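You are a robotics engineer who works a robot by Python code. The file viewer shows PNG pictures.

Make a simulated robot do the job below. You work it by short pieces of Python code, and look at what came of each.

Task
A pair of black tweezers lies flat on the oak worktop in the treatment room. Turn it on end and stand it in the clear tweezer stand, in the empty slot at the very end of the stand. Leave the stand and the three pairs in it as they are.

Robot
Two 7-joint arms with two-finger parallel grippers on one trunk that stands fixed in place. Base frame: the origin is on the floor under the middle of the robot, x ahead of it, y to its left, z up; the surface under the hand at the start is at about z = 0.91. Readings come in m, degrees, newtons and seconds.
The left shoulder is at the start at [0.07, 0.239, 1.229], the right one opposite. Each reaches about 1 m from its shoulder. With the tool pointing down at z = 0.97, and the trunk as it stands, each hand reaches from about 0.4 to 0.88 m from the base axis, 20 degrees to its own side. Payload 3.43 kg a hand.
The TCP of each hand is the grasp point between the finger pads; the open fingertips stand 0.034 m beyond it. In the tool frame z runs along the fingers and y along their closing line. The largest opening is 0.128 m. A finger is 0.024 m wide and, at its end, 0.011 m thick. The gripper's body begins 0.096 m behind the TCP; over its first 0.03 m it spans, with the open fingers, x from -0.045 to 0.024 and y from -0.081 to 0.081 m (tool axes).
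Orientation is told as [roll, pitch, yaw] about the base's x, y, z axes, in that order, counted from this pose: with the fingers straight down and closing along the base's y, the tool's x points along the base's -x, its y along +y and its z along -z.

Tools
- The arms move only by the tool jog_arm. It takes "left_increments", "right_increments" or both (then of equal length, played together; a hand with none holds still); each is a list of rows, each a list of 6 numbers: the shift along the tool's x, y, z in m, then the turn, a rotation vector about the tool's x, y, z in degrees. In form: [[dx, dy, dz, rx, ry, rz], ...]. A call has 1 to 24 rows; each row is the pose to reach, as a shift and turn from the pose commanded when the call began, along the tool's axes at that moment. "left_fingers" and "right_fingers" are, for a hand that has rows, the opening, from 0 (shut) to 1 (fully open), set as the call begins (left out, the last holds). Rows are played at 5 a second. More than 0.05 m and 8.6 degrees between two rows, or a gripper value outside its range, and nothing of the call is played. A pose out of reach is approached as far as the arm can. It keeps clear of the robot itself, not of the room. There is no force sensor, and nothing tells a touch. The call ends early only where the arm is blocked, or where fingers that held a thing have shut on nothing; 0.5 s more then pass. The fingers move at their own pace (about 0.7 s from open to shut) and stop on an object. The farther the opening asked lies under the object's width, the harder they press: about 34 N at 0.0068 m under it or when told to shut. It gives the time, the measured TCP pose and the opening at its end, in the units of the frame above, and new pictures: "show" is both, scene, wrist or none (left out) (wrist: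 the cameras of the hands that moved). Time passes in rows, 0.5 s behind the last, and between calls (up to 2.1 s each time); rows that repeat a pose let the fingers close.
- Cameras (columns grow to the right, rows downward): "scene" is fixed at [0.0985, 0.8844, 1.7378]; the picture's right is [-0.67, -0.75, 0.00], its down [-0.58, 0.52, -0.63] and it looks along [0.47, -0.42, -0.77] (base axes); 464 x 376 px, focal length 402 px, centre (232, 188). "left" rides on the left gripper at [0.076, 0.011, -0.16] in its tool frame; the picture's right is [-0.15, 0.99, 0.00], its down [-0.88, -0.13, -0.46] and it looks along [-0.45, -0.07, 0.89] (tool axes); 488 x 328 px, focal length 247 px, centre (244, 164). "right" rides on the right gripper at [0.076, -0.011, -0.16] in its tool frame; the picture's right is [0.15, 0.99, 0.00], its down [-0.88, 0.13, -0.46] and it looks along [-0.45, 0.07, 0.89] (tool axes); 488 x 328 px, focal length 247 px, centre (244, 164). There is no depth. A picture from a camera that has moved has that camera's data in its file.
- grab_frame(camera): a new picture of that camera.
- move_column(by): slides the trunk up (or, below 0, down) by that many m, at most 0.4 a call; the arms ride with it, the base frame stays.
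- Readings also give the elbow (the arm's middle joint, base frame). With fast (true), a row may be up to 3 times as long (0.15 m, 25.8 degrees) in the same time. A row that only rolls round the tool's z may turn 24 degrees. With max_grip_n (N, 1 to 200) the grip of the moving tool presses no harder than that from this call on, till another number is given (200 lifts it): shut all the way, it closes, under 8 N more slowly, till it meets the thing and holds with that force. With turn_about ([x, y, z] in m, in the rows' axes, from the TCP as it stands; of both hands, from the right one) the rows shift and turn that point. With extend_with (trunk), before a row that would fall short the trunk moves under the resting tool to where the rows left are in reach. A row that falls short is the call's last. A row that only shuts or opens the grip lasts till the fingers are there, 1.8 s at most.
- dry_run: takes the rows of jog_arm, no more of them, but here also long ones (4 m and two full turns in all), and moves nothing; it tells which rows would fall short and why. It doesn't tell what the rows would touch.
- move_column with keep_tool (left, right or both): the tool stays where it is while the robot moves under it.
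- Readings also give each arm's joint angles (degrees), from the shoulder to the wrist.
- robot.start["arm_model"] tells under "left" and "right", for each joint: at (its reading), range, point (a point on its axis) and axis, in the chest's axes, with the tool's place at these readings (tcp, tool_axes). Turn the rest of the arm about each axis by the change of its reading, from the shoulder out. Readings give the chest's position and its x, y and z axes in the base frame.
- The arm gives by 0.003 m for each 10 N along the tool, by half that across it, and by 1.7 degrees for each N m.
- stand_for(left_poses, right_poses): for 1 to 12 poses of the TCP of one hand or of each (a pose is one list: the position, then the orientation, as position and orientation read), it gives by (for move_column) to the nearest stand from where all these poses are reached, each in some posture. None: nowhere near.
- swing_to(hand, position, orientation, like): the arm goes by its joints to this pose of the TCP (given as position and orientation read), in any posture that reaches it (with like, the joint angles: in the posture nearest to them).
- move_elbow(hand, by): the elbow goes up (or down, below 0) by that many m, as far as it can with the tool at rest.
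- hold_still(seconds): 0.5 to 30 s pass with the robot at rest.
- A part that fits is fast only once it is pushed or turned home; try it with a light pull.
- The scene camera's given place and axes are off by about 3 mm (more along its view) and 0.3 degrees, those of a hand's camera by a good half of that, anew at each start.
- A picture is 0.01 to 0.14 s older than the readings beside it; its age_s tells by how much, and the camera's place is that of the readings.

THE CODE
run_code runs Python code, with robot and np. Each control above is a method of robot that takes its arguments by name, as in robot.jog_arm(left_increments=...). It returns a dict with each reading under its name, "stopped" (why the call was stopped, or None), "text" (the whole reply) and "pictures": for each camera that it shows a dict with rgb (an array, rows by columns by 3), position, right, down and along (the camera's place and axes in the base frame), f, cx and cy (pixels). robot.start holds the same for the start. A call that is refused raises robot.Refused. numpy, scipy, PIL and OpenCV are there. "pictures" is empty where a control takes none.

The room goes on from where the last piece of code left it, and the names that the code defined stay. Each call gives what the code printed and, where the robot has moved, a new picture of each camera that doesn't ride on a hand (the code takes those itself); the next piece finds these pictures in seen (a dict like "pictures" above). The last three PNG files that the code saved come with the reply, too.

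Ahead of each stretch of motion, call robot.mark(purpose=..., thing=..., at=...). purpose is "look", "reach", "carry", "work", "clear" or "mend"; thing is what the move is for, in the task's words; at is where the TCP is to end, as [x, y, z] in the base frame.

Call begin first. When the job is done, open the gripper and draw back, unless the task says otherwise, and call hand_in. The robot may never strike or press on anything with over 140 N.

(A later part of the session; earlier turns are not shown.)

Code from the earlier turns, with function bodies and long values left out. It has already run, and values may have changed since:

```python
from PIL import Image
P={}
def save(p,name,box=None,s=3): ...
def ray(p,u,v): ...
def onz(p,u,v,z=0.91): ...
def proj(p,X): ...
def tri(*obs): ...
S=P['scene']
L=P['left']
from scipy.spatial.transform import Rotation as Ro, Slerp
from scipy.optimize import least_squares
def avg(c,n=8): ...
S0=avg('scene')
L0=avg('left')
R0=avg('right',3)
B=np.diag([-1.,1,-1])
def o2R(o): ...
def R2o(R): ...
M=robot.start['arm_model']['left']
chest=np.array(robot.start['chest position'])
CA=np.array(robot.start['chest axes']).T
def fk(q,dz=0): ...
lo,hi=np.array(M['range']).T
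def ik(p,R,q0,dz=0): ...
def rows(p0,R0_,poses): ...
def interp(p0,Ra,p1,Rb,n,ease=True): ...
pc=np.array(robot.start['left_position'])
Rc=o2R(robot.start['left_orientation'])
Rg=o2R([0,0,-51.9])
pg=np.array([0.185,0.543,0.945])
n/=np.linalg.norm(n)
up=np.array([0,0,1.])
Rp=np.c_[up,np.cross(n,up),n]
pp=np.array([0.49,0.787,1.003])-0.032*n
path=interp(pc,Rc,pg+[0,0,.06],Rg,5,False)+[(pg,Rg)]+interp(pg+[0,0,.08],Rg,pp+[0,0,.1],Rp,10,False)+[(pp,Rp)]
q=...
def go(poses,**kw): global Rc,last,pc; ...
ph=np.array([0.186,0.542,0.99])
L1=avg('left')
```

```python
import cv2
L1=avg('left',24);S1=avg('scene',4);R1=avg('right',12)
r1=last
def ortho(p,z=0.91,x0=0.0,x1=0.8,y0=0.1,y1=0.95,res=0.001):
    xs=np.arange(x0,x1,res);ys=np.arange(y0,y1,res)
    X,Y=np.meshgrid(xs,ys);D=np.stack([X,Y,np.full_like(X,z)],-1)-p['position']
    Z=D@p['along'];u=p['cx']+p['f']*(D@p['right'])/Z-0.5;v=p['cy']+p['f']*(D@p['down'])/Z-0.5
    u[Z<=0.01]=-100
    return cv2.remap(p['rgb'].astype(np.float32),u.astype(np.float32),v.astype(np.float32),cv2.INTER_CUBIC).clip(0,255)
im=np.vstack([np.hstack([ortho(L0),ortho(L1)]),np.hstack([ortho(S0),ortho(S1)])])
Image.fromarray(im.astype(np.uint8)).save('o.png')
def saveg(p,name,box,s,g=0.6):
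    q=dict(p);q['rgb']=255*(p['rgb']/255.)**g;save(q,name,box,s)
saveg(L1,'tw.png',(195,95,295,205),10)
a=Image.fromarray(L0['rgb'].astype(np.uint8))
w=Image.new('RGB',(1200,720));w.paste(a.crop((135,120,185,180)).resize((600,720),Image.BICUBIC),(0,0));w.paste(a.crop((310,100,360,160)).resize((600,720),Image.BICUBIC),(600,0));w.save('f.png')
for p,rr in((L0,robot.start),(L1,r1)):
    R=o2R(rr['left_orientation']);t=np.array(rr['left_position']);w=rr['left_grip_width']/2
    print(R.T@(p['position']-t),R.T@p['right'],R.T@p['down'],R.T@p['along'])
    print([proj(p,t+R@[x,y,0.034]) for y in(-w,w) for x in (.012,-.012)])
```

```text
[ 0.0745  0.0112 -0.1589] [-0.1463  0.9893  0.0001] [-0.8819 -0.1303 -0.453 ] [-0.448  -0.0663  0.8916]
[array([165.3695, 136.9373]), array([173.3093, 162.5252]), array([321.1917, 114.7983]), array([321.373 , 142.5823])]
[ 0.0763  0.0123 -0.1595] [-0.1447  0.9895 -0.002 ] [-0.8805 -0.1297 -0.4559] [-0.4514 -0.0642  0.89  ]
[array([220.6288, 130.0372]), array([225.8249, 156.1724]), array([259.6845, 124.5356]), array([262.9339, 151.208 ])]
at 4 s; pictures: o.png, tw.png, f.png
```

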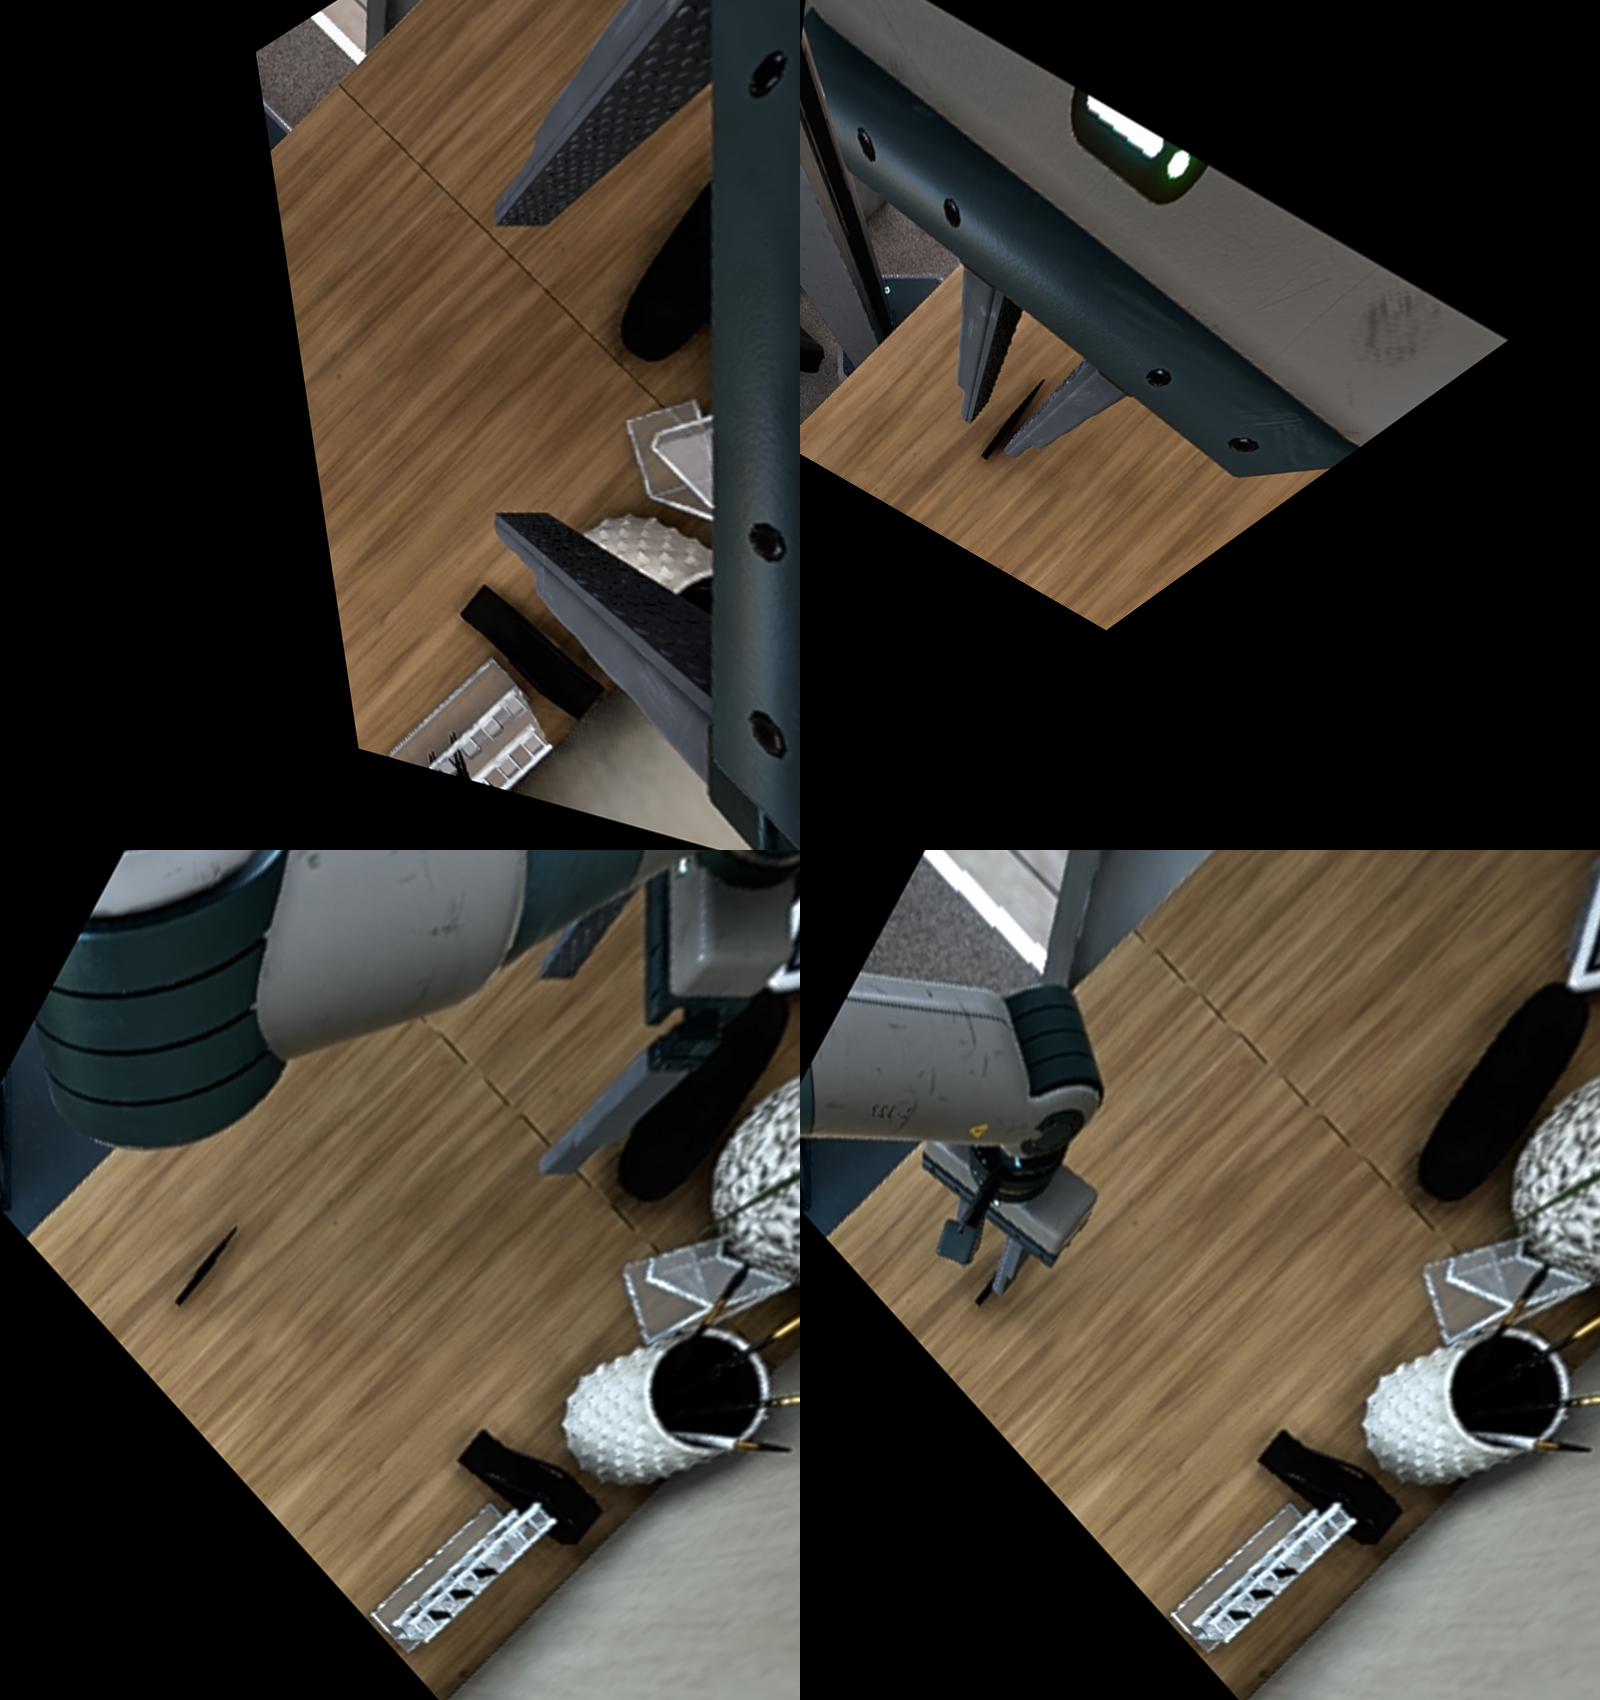

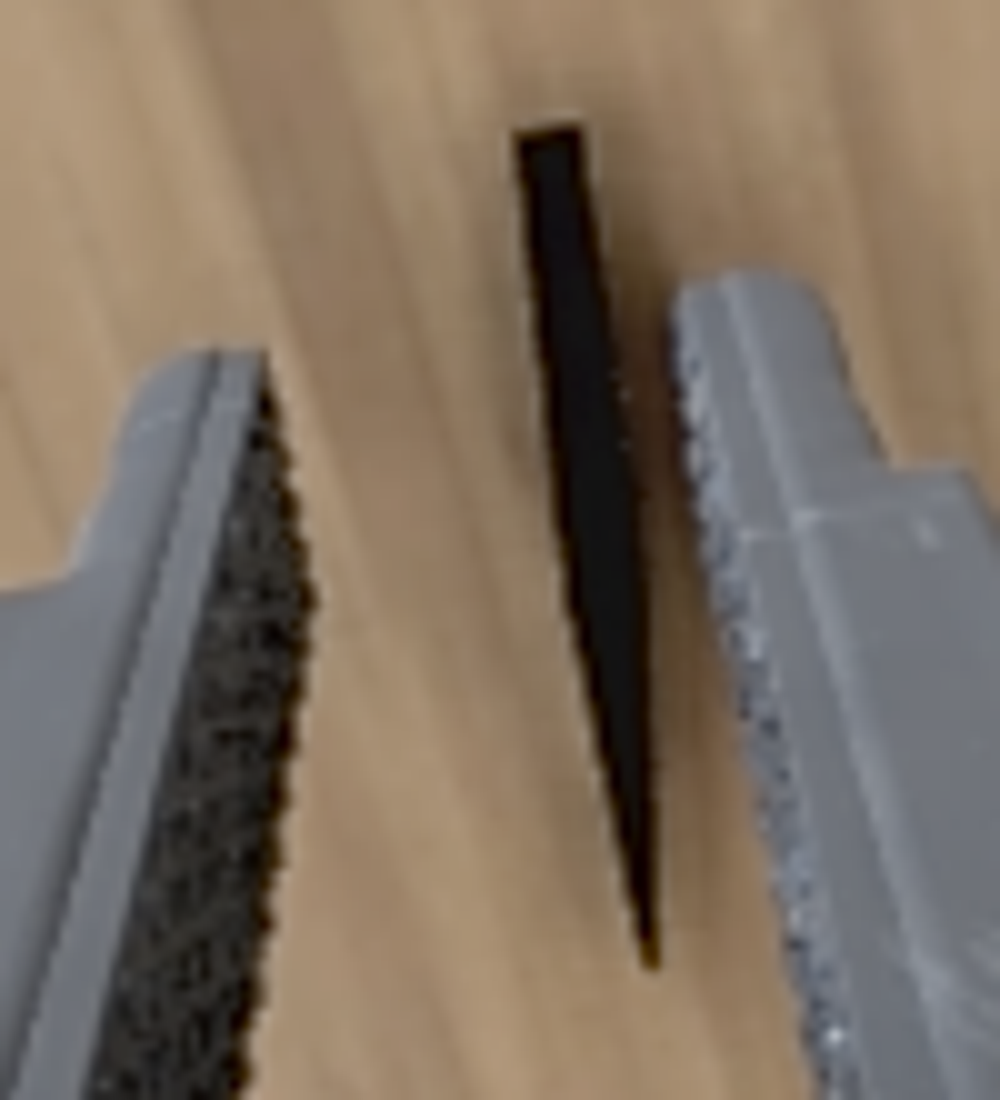

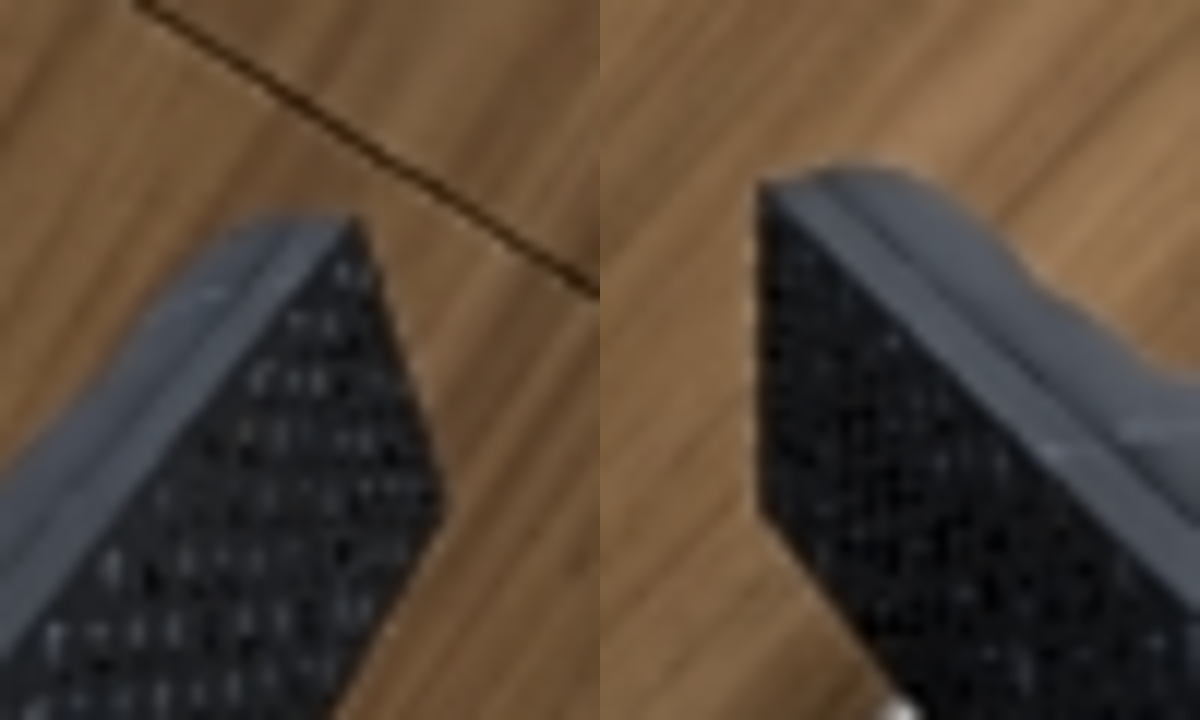

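```python
Cm=np.c_[[-0.1463,0.9892,0.0],[-0.8812,-0.1303,-0.4544],[-0.4495,-0.0665,0.8908]]
U,_,Vt=np.linalg.svd(Cm);Cm=U@Vt;tm=np.array([0.076,0.0112,-0.1596])
def camR(p):
    U,_,Vt=np.linalg.svd(np.c_[p['right'],p['down'],p['along']]);return U@Vt
def toolpose(p):
    R=camR(p)@Cm.T;return p['position']-R@tm,R
def corr(p,d):
    R=camR(p);q=dict(p);q['position']=p['position']+R@d[:3]/1000
    R=R@Ro.from_rotvec(d[3:6],degrees=True).as_matrix();q['right'],q['down'],q['along']=R.T;return q
def polymask(p,polys):
    m=np.zeros(p['rgb'].shape[:2],np.uint8)
    for pl in polys: cv2.fillPoly(m,[np.array(pl,np.int32)],255)
    return m
def hp(p,m,z):
    g=np.log(ortho(p,z).mean(-1)+5);q=dict(p);q['rgb']=m;mm=(ortho(q,z)>250).astype(np.float32)
    a=cv2.GaussianBlur(g*mm,(0,0),1.5)/(cv2.GaussianBlur(mm,(0,0),1.5)+1e-6);b=cv2.GaussianBlur(g*mm,(0,0),7)/(cv2.GaussianBlur(mm,(0,0),7)+1e-6)
    return ((a-b)*mm).astype(np.float32),mm
def match(pa,ma,pb,mb,z=0.91,h=22,s=11,step=16):
    A,Ma=hp(pa,ma,z);Bb,Mb=hp(pb,mb,z);out=[]
    for y in range(h+s,A.shape[0]-h-s,step):
        for x in range(h+s,A.shape[1]-h-s,step):
            if Ma[y-h:y+h+1,x-h:x+h+1].mean()<.99 or Mb[y-h:y+h+1,x-h:x+h+1].mean()<.99: continue
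            c=cv2.matchTemplate(Bb[y-h-s:y+h+s+1,x-h-s:x+h+s+1],A[y-h:y+h+1,x-h:x+h+1],cv2.TM_CCOEFF_NORMED)
            j,i=np.unravel_index(c.argmax(),c.shape)
            if c.max()<0.75 or min(i,j)<1 or max(i,j)>2*s-1: continue
            W=np.float32([[1,0,x-h+i-s],[0,1,y-h+j-s]])
            try: cc,W=cv2.findTransformECC(A[y-h:y+h+1,x-h:x+h+1].copy(),Bb,W,cv2.MOTION_TRANSLATION,(3,30,1e-5),None,1)
            except Exception: continue
            Xa=np.array([x*.001,.1+y*.001,z]);Xb=np.array([(W[0,2]+h)*.001,.1+(W[1,2]+h)*.001,z])
            out.append(np.r_[proj(pa,Xa),proj(pb,Xb),cc])
    return np.array(out)
mL0=polymask(L0,[[(74,1),(484,1),(484,15),(408,92),(385,80),(358,102),(318,108),(318,180),(235,182),(178,190),(178,135),(150,132),(40,235),(5,225),(5,195)]])
mL1=polymask(L1,[[(26,1),(486,1),(486,222),(445,195),(330,205),(296,136),(275,115),(258,100),(240,100),(238,124),(205,125),(188,152),(158,218)]])
mS0=polymask(S0,[[(205,200),(330,203),(352,245),(355,285),(396,320),(405,374),(155,374),(165,295),(192,295),(185,215)]]);mS0[290:345,320:337]=0
mS1=polymask(S1,[[(275,92),(348,94),(373,222),(338,238),(308,270),(308,310),(320,345),(400,345),(405,374),(155,374),(165,295),(192,295),(185,215),(245,185),(255,125)]])
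mR0=polymask(R0,[[(275,2),(486,2),(486,145),(400,135),(350,145),(320,130),(300,180),(225,190),(172,150),(172,100)]])
pairs=[('L',L0,'S',S1,match(L0,mL0,S1,mS1)),('L',L1,'S',S0,match(L1,mL1,S0,mS0)),('L',L1,'L',L0,match(L1,mL1,L0,mL0,step=8)),('R',R0,'S',S1,match(R0,mR0,S1,mS1)),('R',R0,'L',L0,match(R0,mR0,L0,mL0))]
print([(len(p[4]),p[4][:,4].mean() if len(p[4]) else 0) for p in pairs])
def onzv(p,uv,z):
    d=p['along']+np.outer((uv[:,0]-p['cx'])/p['f'],p['right'])+np.outer((uv[:,1]-p['cy'])/p['f'],p['down'])
    return p['position']+d*((z-p['position'][2])/d[:,2])[:,None]
fing=[(L0,[.012,-.064],(164.6,137.9)),(L0,[-.012,-.064],(172.3,162.5)),(L0,[.012,.064],(323.2,115.0)),(L0,[-.012,.064],(323.2,142.7)),(L1,[.012,-.0161],(221.5,130)),(L1,[.012,.0161],(262.3,124))]
gd=np.array([.69,-.72,0]);gn=np.array([.72,.69,0])
def res(x,show=False):
    D={'L':x[:6],'S':x[6:12],'R':x[12:18]};z=.91+x[18]/1000;out=[x[:3]/1.7,x[3:6]/.17,x[6:9]/[3,3,5],x[9:12]/.3,x[12:15]/1.7,x[15:18]/.17,x[19:22]/.5]
    for a,pa,b,pb,m in pairs:
        if not len(m): continue
        e=(onzv(corr(pa,D[a]),m[:,:2],z)-onzv(corr(pb,D[b]),m[:,2:4],z))*1000
        out+=[e@gd/1.5,e@gn/.4]
        if show: print(a,b,(e@gd).mean(),(e@gd).std(),(e@gn).mean(),(e@gn).std())
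    for p,xy,uv in fing:
        t,R=toolpose(p);e=proj(corr(p,D['L']),t+R@[xy[0]+np.sign(xy[0])*x[19]/1000,xy[1]+np.sign(xy[1])*x[20]/1000,.034+x[21]/1000])-uv;out.append(e/.4)
        if show: print(e)
    return np.concatenate(out)
sol=least_squares(res,np.zeros(22),loss='soft_l1');x=sol.x;res(x,True);print(x);print(np.sqrt(np.diag(np.linalg.inv(sol.jac.T@sol.jac))))
dL,dS,zt=x[:6],x[6:12],.91+x[18]/1000
print('tool',toolpose(L0)[0],toolpose(L1)[0],R2o(toolpose(L1)[1]))
l=corr(L1,dL);s_=corr(S0,dS)
for nm,uv in dict(h1=(246.4,108.2),h2=(253.3,107.2),m1=(250.5,146),m2=(259,145),tip=(260.2,192)).items(): print(nm,onz(l,*uv,zt+.002))
print(tri((l,249.85,107.7),(s_,327.7,339.8)),tri((l,260.2,192),(s_,329.2,295)))
```

```text
[(392, np.float64(0.9730945837546817)), (97, np.float64(0.9849187931370954)), (66, np.float64(0.9863113103320807)), (314, np.float64(0.9647301282480363)), (182, np.float64(0.9790529437881151))]
L S -0.023269048393924685 0.3805340580366558 -0.0027638521098987587 0.06978062307749794
L S 0.20298007908677465 0.3591531459286234 0.00414037846783428 0.202758525988064
L L 0.1706351629098161 0.27953084415224905 0.017579326843430998 0.09073198158851266
R S -0.01062504794899816 0.5226617952341919 0.005382704196457372 0.09544888973927645
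R L 0.04370441004077521 0.30360910078077813 -0.00835724023212053 0.06551942246157468
[ 0.3475 -0.3114]
[0.3797 0.0703]
[0.2218 0.5099]
[ 0.1989 -0.0536]
[ 0.6659 -0.3831]
[ 0.7589 -0.0804]
[-0.5638  0.3075  2.5698 -0.0151  0.0531 -0.1368 -2.2809  2.4147  6.5268
  0.1401 -0.1503 -0.0516 -0.3113  0.4903  5.6553 -0.1872 -0.131   0.0009
 -1.0998 -0.3633  0.5684 -0.3175]
[0.2249 0.3712 1.2422 0.0459 0.048  0.0706 0.909  0.8543 1.0254 0.0356
 0.0682 0.0678 0.6316 0.8512 1.4509 0.0752 0.0571 0.0711 1.321  0.1818
 0.3693 0.6206]
tool [0.4309 0.4814 1.1754] [0.1867 0.541  0.9901] [ -0.2003  -0.1128 -51.6075]
h1 [0.1806 0.5546 0.9109]
h2 [0.1859 0.5588 0.9109]
m1 [0.2043 0.5227 0.9109]
m2 [0.2113 0.5281 0.9109]
tip [0.243  0.4794 0.9109]
(array([0.1825, 0.5573, 0.9134]), [array([-0.27, -0.29]), array([-0.1 , -0.18])]) (array([0.2416, 0.4812, 0.9143]), [array([-0.  ,  0.01]), array([-0.,  0.])])
at 4 s; pictures: none, as the robot has not moved
```

```python
l0=corr(L0,dL)
print('hole',tri((s_,137.8,289.0),(l0,464.8,109.8)))
print('top corners',tri((s_,134.8,278.5),(l0,455.2,126.3)),tri((s_,144.8,278.8),(l0,446.3,118)))
print('base corner',tri((s_,157.6,293.5),(l0,409.3,101.3)))
heel=np.array([0.1830,0.5569,0]);tip=np.array([0.2424,0.4802,0]);t=(tip-heel)/np.linalg.norm(tip-heel)
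yaw=np.degrees(np.arctan2(t[1],t[0]));print(yaw,np.linalg.norm(tip-heel))
g=heel+t*0.009;g[2]=0.9435
pm,Rm=toolpose(L1)
pc,Rc=pm,Rm
Rg=o2R([-0.1,-0.05,yaw])
poses=[]
for sxy,sz in ((.4,.15),(.8,.42),(1,.7),(1,.9),(1,1)):
    p=pc+(g-pc)*[sxy,sxy,sz];poses.append((p,Rc@Ro.from_rotvec(Ro.from_matrix(Rc.T@Rg).as_rotvec()*sxy).as_matrix()))
robot.mark(purpose='reach',thing='black tweezers',at=list(map(float,g)))
r2=go(poses,left_fingers=0.16)
L2=avg('left',24);print(toolpose(L2)[0],R2o(toolpose(L2)[1]))
saveg(L2,'tw.png',(190,110,300,230),9)
S2=avg('scene',3);saveg(S2,'s.png',(295,290,375,360),10)
```

```text
hole (array([0.492 , 0.7905, 0.9836]), [array([-0.02, -0.03]), array([-0.01, -0.05])])
top corners (array([0.5153, 0.7824, 0.984 ]), [array([-0.06, -0.08]), array([-0.03, -0.13])]) (array([0.5012, 0.7675, 0.9832]), [array([0.08, 0.09]), array([0.04, 0.16])])
base corner (array([0.4915, 0.7551, 0.912 ]), [array([0.1, 0.1]), array([0.05, 0.18])])
-52.24415576030171 0.09701159724486548
time: 5.7
left_position: [0.1874, 0.5495, 0.9444]
left_orientation: [-0.1, 0.0, -52.7]
left_grip_width: 0.0205
left_joint angles: [49.6, 124.0, -81.9, 140.6, 83.1, -56.6, -32.4]
left_elbow: [-0.0875, 0.6127, 1.3686]
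right_position: [0.5479, 0.0867, 1.2336]
right_orientation: [-0.2, 0.1, 0.0]
right_grip_width: 0.128
right_joint angles: [115.6, 4.2, -87.9, 82.1, -65.1, 97.0, -100.1]
right_elbow: [0.4583, -0.2377, 1.4141]
left joints allow a turn about the tool's z of: [140.0, -200.0]
trunk travel left (down, up): [-0.709, 0.231]
chest position: [0.002, 0.0031, 1.2293]
chest axes: [[1.0, 0.0, -0.0024], [0.0, 1.0, -0.0022], [0.0024, 0.0022, 1.0]]
stopped None cmd [0.1885 0.5498 0.9435] [ -0.1     -0.05   -52.2442]
[0.1876 0.5505 0.9441] [  0.0155   0.0428 -52.7026]
at 6 s; pictures: scene, tw.png, s.png
```

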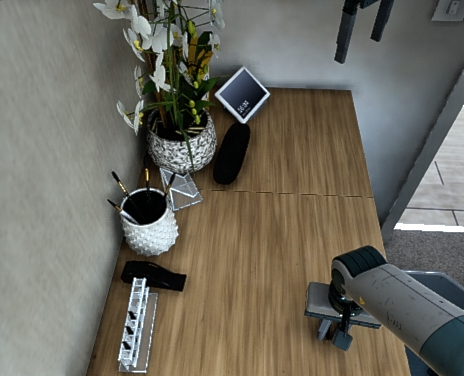

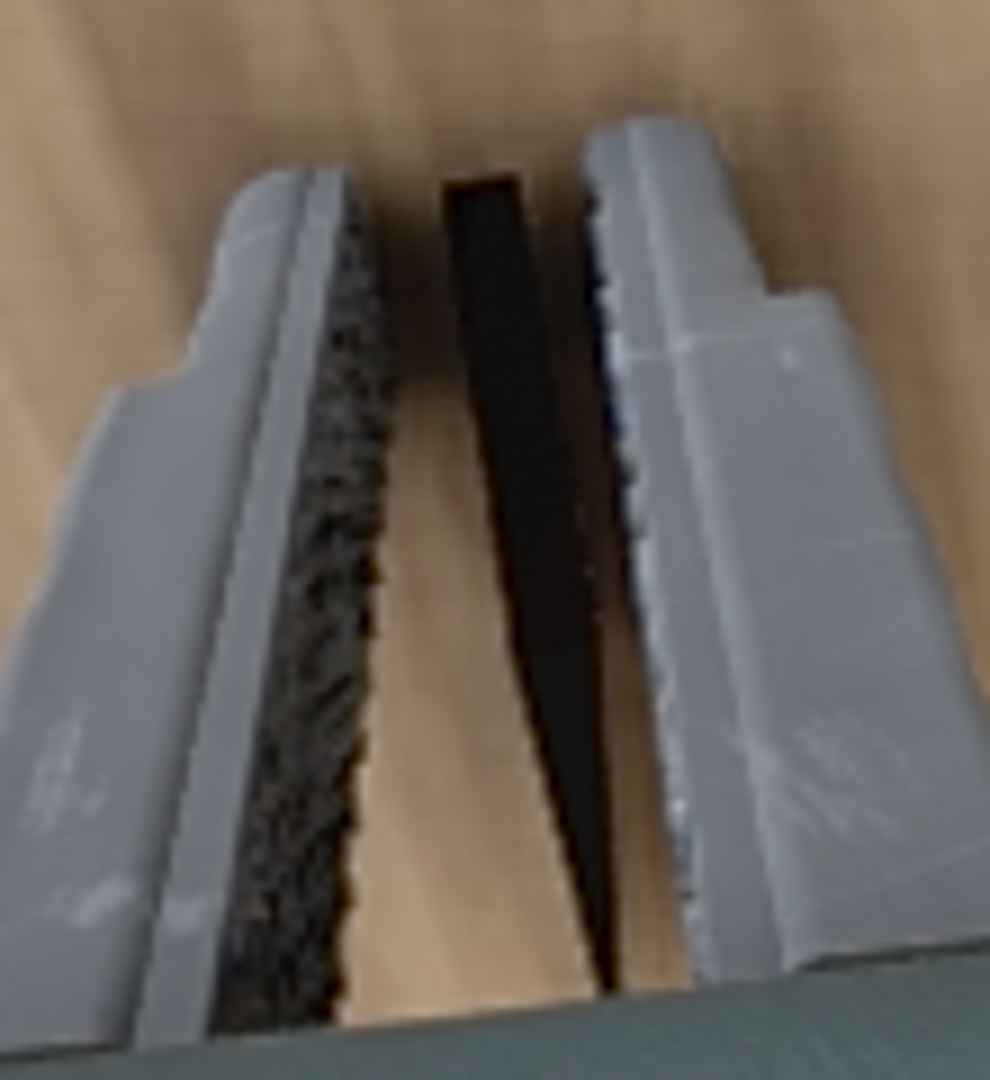

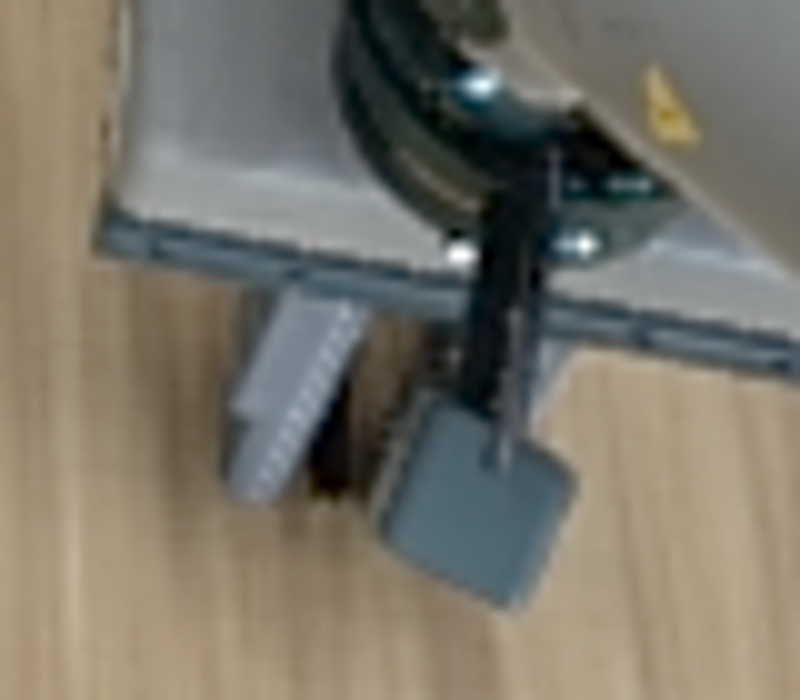

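```python
mL2=polymask(L2,[[(5,1),(486,1),(486,222),(445,195),(325,205),(292,136),(275,112),(215,118),(192,152),(160,218),(125,218),(5,40)]])
l2=corr(L2,dL);l1=corr(L1,dL)
ms=[(l1,match(l2,mL2,l1,mL1,z=zt,step=10)),(s_,match(l2,mL2,s_,mS0,z=zt,step=10))]
def fitcam(l2,ms):
    def f(d):
        o=[d[:3]/5,d[3:]/1]
        for pb,m in ms:
            e=(onzv(corr(l2,d),m[:,:2],zt)-onzv(pb,m[:,2:4],zt))*1000;o+=[e@gd/.6,e@gn/.15]
        return np.concatenate(o)
    s=least_squares(f,np.zeros(6),loss='soft_l1');print([len(m) for _,m in ms],s.x,np.std(s.fun));return corr(l2,s.x)
l2f=fitcam(l2,ms)
# calibrated camera in the tool frame
Ct=Cm@Ro.from_rotvec(dL[3:],degrees=True).as_matrix();tt=tm+Cm@dL[:3]/1000
def tool2(p):
    R=camR(p)@Ct.T;return p['position']-R@tt,R
print(tool2(l2f)[0],R2o(tool2(l2f)[1]),'gap',tool2(l2f)[0][2]-0.0337-zt)
print(tri((l1,249.85,107.7),(l2f,243.5,130.0),(s_,327.7,339.8)))
save(L2,'left.png',s=2)
```

```text
[190, 138] [-0.4172  0.8068  0.9754 -0.0965  0.09    0.0095] 0.6944377302682556
[0.1882 0.5492 0.9438] [  0.0852  -0.0649 -52.6702] gap 0.0011649840787550936
(array([0.1825, 0.5574, 0.9136]), [array([-0.2 , -0.32]), array([-0.14,  0.05]), array([-0.12, -0.18])])
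at 6 s; pictures: left.png
```

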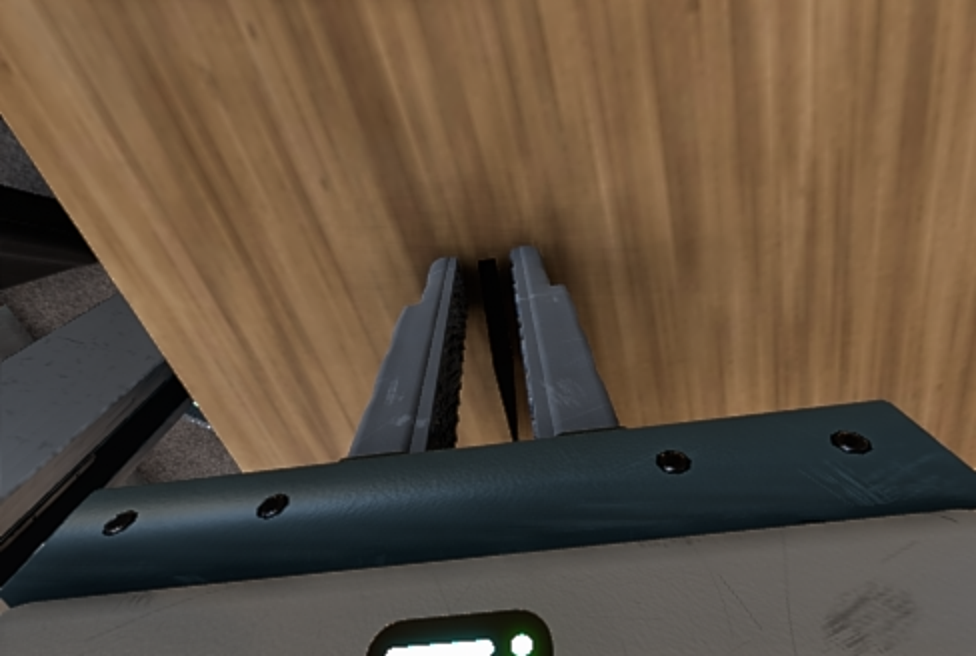

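```python
p=pc+Rc@[0,0.0005,0.0007]
r3=go([(p,Rc)]*5,left_fingers=0.0,max_grip_n=15)
L3=avg('left',16);print(toolpose(L3)[0],R2o(toolpose(L3)[1]))
saveg(L3,'tw.png',(190,110,300,230),9)
```

```text
time: 7.5
left_position: [0.1882, 0.5497, 0.9445]
left_orientation: [-0.2, 0.0, -52.7]
left_grip_width: 0.008
left_joint angles: [49.5, 123.8, -81.7, 140.3, 83.4, -56.7, -32.6]
left_elbow: [-0.089, 0.6121, 1.3715]
right_position: [0.5478, 0.0868, 1.2337]
right_orientation: [-0.2, 0.1, 0.0]
right_grip_width: 0.128
right_joint angles: [115.6, 4.2, -87.9, 82.1, -65.1, 97.0, -100.1]
right_elbow: [0.4583, -0.2377, 1.4141]
left joints allow a turn about the tool's z of: [140.0, -200.0]
trunk travel left (down, up): [-0.709, 0.231]
chest position: [0.002, 0.0031, 1.2293]
chest axes: [[1.0, 0.0, -0.0023], [0.0, 1.0, -0.0022], [0.0023, 0.0022, 1.0]]
stopped None cmd [0.1889 0.5501 0.9428] [ -0.1     -0.05   -52.2442]
[0.1893 0.5502 0.9425] [ -0.2919  -0.1057 -52.7251]
at 8 s; pictures: scene, tw.png
```

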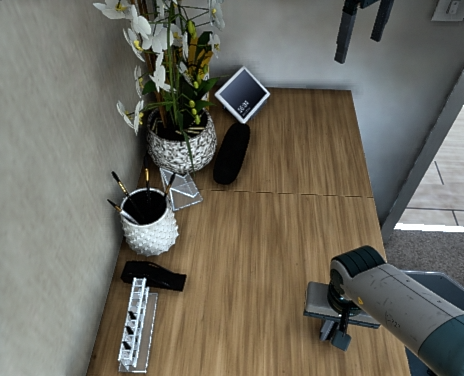

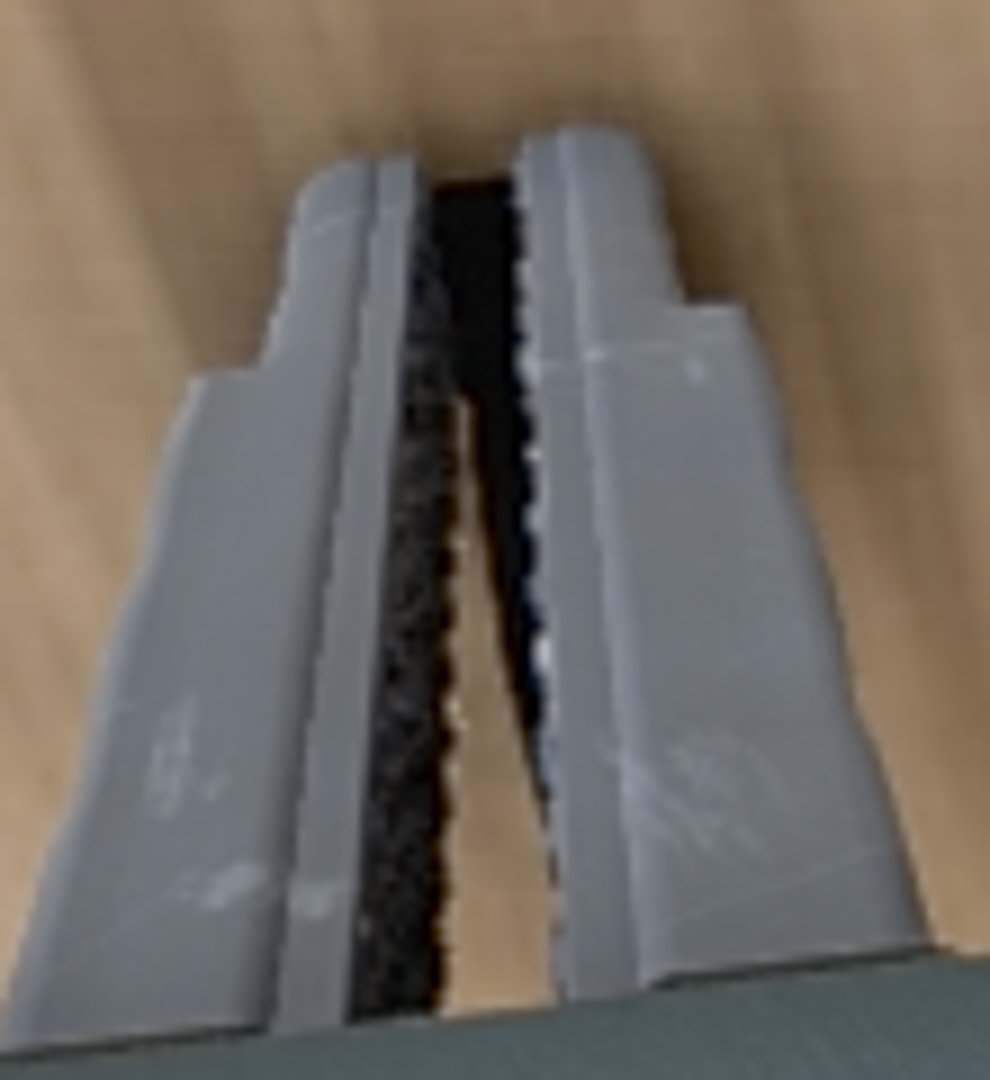

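```python
ztop=0.9836
a1,a2,b1,b2=[onz(s_,*uv,ztop) for uv in ((134.8,278.5),(119,359.5),(144.8,278.8),(131,359.8))]
print(a1,a2,b1,b2)
ax=(a1-a2+b1-b2);ax/=np.linalg.norm(ax);n=np.cross(up,ax);print(ax,n)
hole=np.array([0.492,0.7905,ztop])
print([np.round([(onz(l0,400+u/9,20+v/9,ztop)-hole)@w*1000 for w in (ax,n)],1) for u,v in ((522,820),(592,752),(650,797),(570,865))])
for z in (0.935,0.94,0.945,0.95): print(z,[(onz(l0,444,103.1,z)-hole)@w*1000 for w in (ax,n)])
Rp=np.c_[up,np.cross(n,up),n]
tipT=np.array([-0.087,0.0005,0.0305])
pre=hole+up*0.02-n*0.06-Rp@tipT
ss=lambda s:(lambda u:u*u*(3-2*u))(np.clip(s,0,1))
rv=Ro.from_matrix(Rc.T@Rp).as_rotvec();N=24;path=[]
def trap(s,a=.2):
    s=np.clip(s,0,1);v=1/(1-a)
    return v*s*s/(2*a) if s<a else (1-v*(1-s)**2/(2*a) if s>1-a else v*(s-a/2))
w0=pc-Rc[:,2]*.2;w1=pre-Rp[:,2]*.2
for i in range(1,N+1):
    s=i/N;k=trap((s-.07)/.93)
    R=Rc@Ro.from_rotvec(rv*k).as_matrix();p=w0+(w1-w0)*k+R[:,2]*.2
    p[2]=pc[2]+(pre[2]-pc[2])*(.3*ss(s/.3)+.7*ss(s/.95));path.append((p,R))
q=np.array(last['left_joint angles']);pv=(pc,Rc)
for p,R in path:
    q,e=ik(p,R,q);print(p,'tip',p+R@tipT,np.round(q),round(e,2),round(np.linalg.norm(p-pv[0]),3),round(np.degrees(Ro.from_matrix(pv[1].T@R).magnitude()),1));pv=(p,R)
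print(robot.dry_run(left_increments=rows(pc,Rc,path))['text'])
```

```text
[0.5153 0.7823 0.9836] [0.4001 0.8901 0.9836] [0.5012 0.7675 0.9836] [0.3854 0.8744 0.9836]
[ 0.7325 -0.6808 -0.    ] [ 0.6808  0.7325 -0.    ]
[array([ 6.7, -6.3]), array([-6. , -6.9]), array([-7. ,  7.1]), array([6.7, 6.6])]
0.935 [np.float64(-1.8542224162724301), np.float64(6.032846138024385)]
0.94 [np.float64(-0.5251010275786241), np.float64(2.0461951709875237)]
0.945 [np.float64(0.8040203611151006), np.float64(-1.940455796049413)]
0.95 [np.float64(2.133141749808982), np.float64(-5.927106763086356)]
[0.1889 0.5501 0.9457] tip [0.2425 0.4816 0.9153] [ 49. 123. -81. 139.  84. -57. -33.] 0.0 0.003 0.0
[0.189  0.5503 0.9534] tip [0.2426 0.4818 0.9229] [ 50. 124. -80. 140.  85. -58. -33.] 0.0 0.008 0.1
[0.1902 0.5541 0.9644] tip [0.2431 0.4855 0.9327] [ 50. 125. -78. 140.  86. -59. -34.] 0.0 0.012 1.2
[0.1932 0.5624 0.9771] tip [0.2444 0.4937 0.9429] [ 49. 126. -76. 140.  86. -61. -35.] 0.0 0.015 2.6
[0.1981 0.5751 0.99  ] tip [0.2467 0.5067 0.9519] [ 49. 126. -73. 140.  85. -63. -36.] 0.0 0.019 4.1
[0.2054 0.5922 1.0016] tip [0.2507 0.5247 0.9581] [ 48. 126. -71. 140.  81. -65. -37.] 0.0 0.022 5.5
[0.215  0.6117 1.0103] tip [0.2564 0.5458 0.9608] [ 47. 126. -69. 140.  76. -66. -38.] 0.01 0.023 6.4
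[0.2257 0.6304 1.0164] tip [0.2633 0.567  0.961 ] [ 47. 125. -68. 140.  71. -68. -38.] 0.01 0.022 6.4
[0.2373 0.6481 1.0228] tip [0.2715 0.5881 0.9617] [ 46. 124. -68. 140.  64. -69. -39.] 0.01 0.022 6.4
[0.2499 0.6646 1.0294] tip [0.2807 0.6086 0.963 ] [ 45. 123. -67. 139.  58. -70. -39.] 0.01 0.022 6.4
[0.2632 0.6798 1.0361] tip [0.2912 0.6285 0.9648] [ 44. 122. -67. 139.  52. -71. -40.] 0.01 0.021 6.4
[0.2774 0.6934 1.0429] tip [0.3026 0.6474 0.9671] [ 44. 121. -68. 139.  45. -73. -41.] 0.01 0.021 6.4
[0.2921 0.7053 1.0497] tip [0.3151 0.6652 0.9699] [ 43. 120. -68. 138.  38. -74. -41.] 0.01 0.02 6.4
[0.3074 0.7154 1.0563] tip [0.3285 0.6816 0.9731] [ 42. 118. -68. 138.  32. -75. -42.] 0.01 0.019 6.4
[0.3231 0.7236 1.0626] tip [0.3426 0.6965 0.9766] [ 41. 117. -69. 137.  25. -76. -43.] 0.01 0.019 6.4
[0.339  0.7298 1.0685] tip [0.3575 0.7097 0.9804] [ 40. 115. -70. 137.  17. -77. -44.] 0.01 0.018 6.4
[0.3551 0.7338 1.0739] tip [0.373  0.7211 0.9844] [ 39. 114. -70. 136.  10. -78. -45.] 0.01 0.017 6.4
[0.3713 0.7358 1.0788] tip [0.389  0.7304 0.9885] [ 38. 112. -71. 135.   3. -79. -46.] 0.01 0.017 6.4
[0.3873 0.7357 1.0829] tip [0.4053 0.7377 0.9925] [ 37. 110. -72. 133.  -4. -79. -47.] 0.01 0.017 6.4
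[0.4027 0.7335 1.0863] tip [0.4214 0.7427 0.9965] [ 36. 109. -72. 132. -11. -80. -49.] 0.01 0.016 6.3
[0.4148 0.7304 1.0888] tip [0.4344 0.7453 0.9999] [ 35. 107. -73. 131. -16. -81. -50.] 0.01 0.013 5.0
[0.4233 0.7274 1.0902] tip [0.4437 0.7463 1.0023] [ 34. 106. -73. 130. -20. -81. -51.] 0.0 0.009 3.6
[0.4284 0.7253 1.0906] tip [0.4493 0.7465 1.0034] [ 34. 106. -73. 129. -22. -81. -51.] 0.0 0.005 2.2
[0.43   0.7246 1.0906] tip [0.4512 0.7466 1.0036] [ 34. 105. -73. 129. -23. -81. -52.] 0.0 0.002 0.7
every row is in reach
at 8 s; pictures: scene
```

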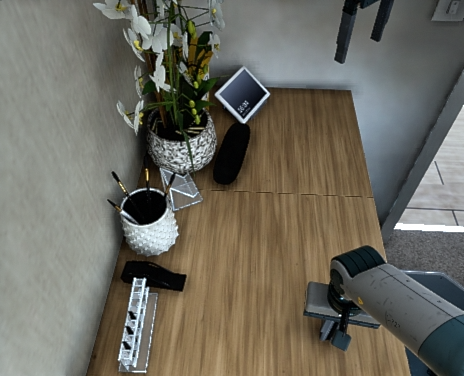

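```python
fin=hole-Rp@tipT;fin[2]=0.913+0.087
robot.mark(purpose='carry',thing='black tweezers',at=list(map(float,fin)))
r4=go(path)
L4=avg('left',20);S4=avg('scene',6);R4=avg('right',4);print(toolpose(L4)[0],R2o(toolpose(L4)[1]))
save(L4,'left.png',s=3)
saveg(S4,'s.png',(110,225,220,325),10,.8)
saveg(L4,'tw.png',(150,110,300,230),8)
```

```text
time: 9.6
left_position: [0.2235, 0.6258, 1.0161]
left_orientation: [11.7, 17.3, -64.3]
left_grip_width: 0.0
left_joint angles: [46.0, 126.3, -67.8, 140.7, 71.8, -66.8, -37.8]
left_elbow: [-0.0835, 0.605, 1.3944]
right_position: [0.5479, 0.087, 1.2336]
right_orientation: [-0.2, 0.1, 0.0]
right_grip_width: 0.128
right_joint angles: [115.7, 4.2, -87.9, 82.0, -65.1, 97.1, -100.1]
right_elbow: [0.4566, -0.2378, 1.4152]
left joints allow a turn about the tool's z of: [170.0, -220.0]
trunk travel left (down, up): [-0.708, 0.232]
chest position: [0.0022, 0.0032, 1.2283]
chest axes: [[1.0, 0.0, -0.0025], [0.0, 1.0, -0.0023], [0.0025, 0.0023, 1.0]]
stopped in row 8 (left hand): the held thing left the tool; the commanded pose is now the measured one
code11:4: UserWarning: Gimbal lock detected. Setting third angle to zero since it is not possible to uniquely determine all angles.
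  r4=go(path)
stopped stopped in row 8 (left hand): the held thing left the tool; the commanded pose is now the measured one cmd [0.43   0.7246 1.0906] [132.9077  90.       0.    ]
[0.2242 0.6262 1.0148] [ 11.7457  17.3406 -64.3784]
at 10 s; pictures: scene, left.png, s.png, tw.png
```

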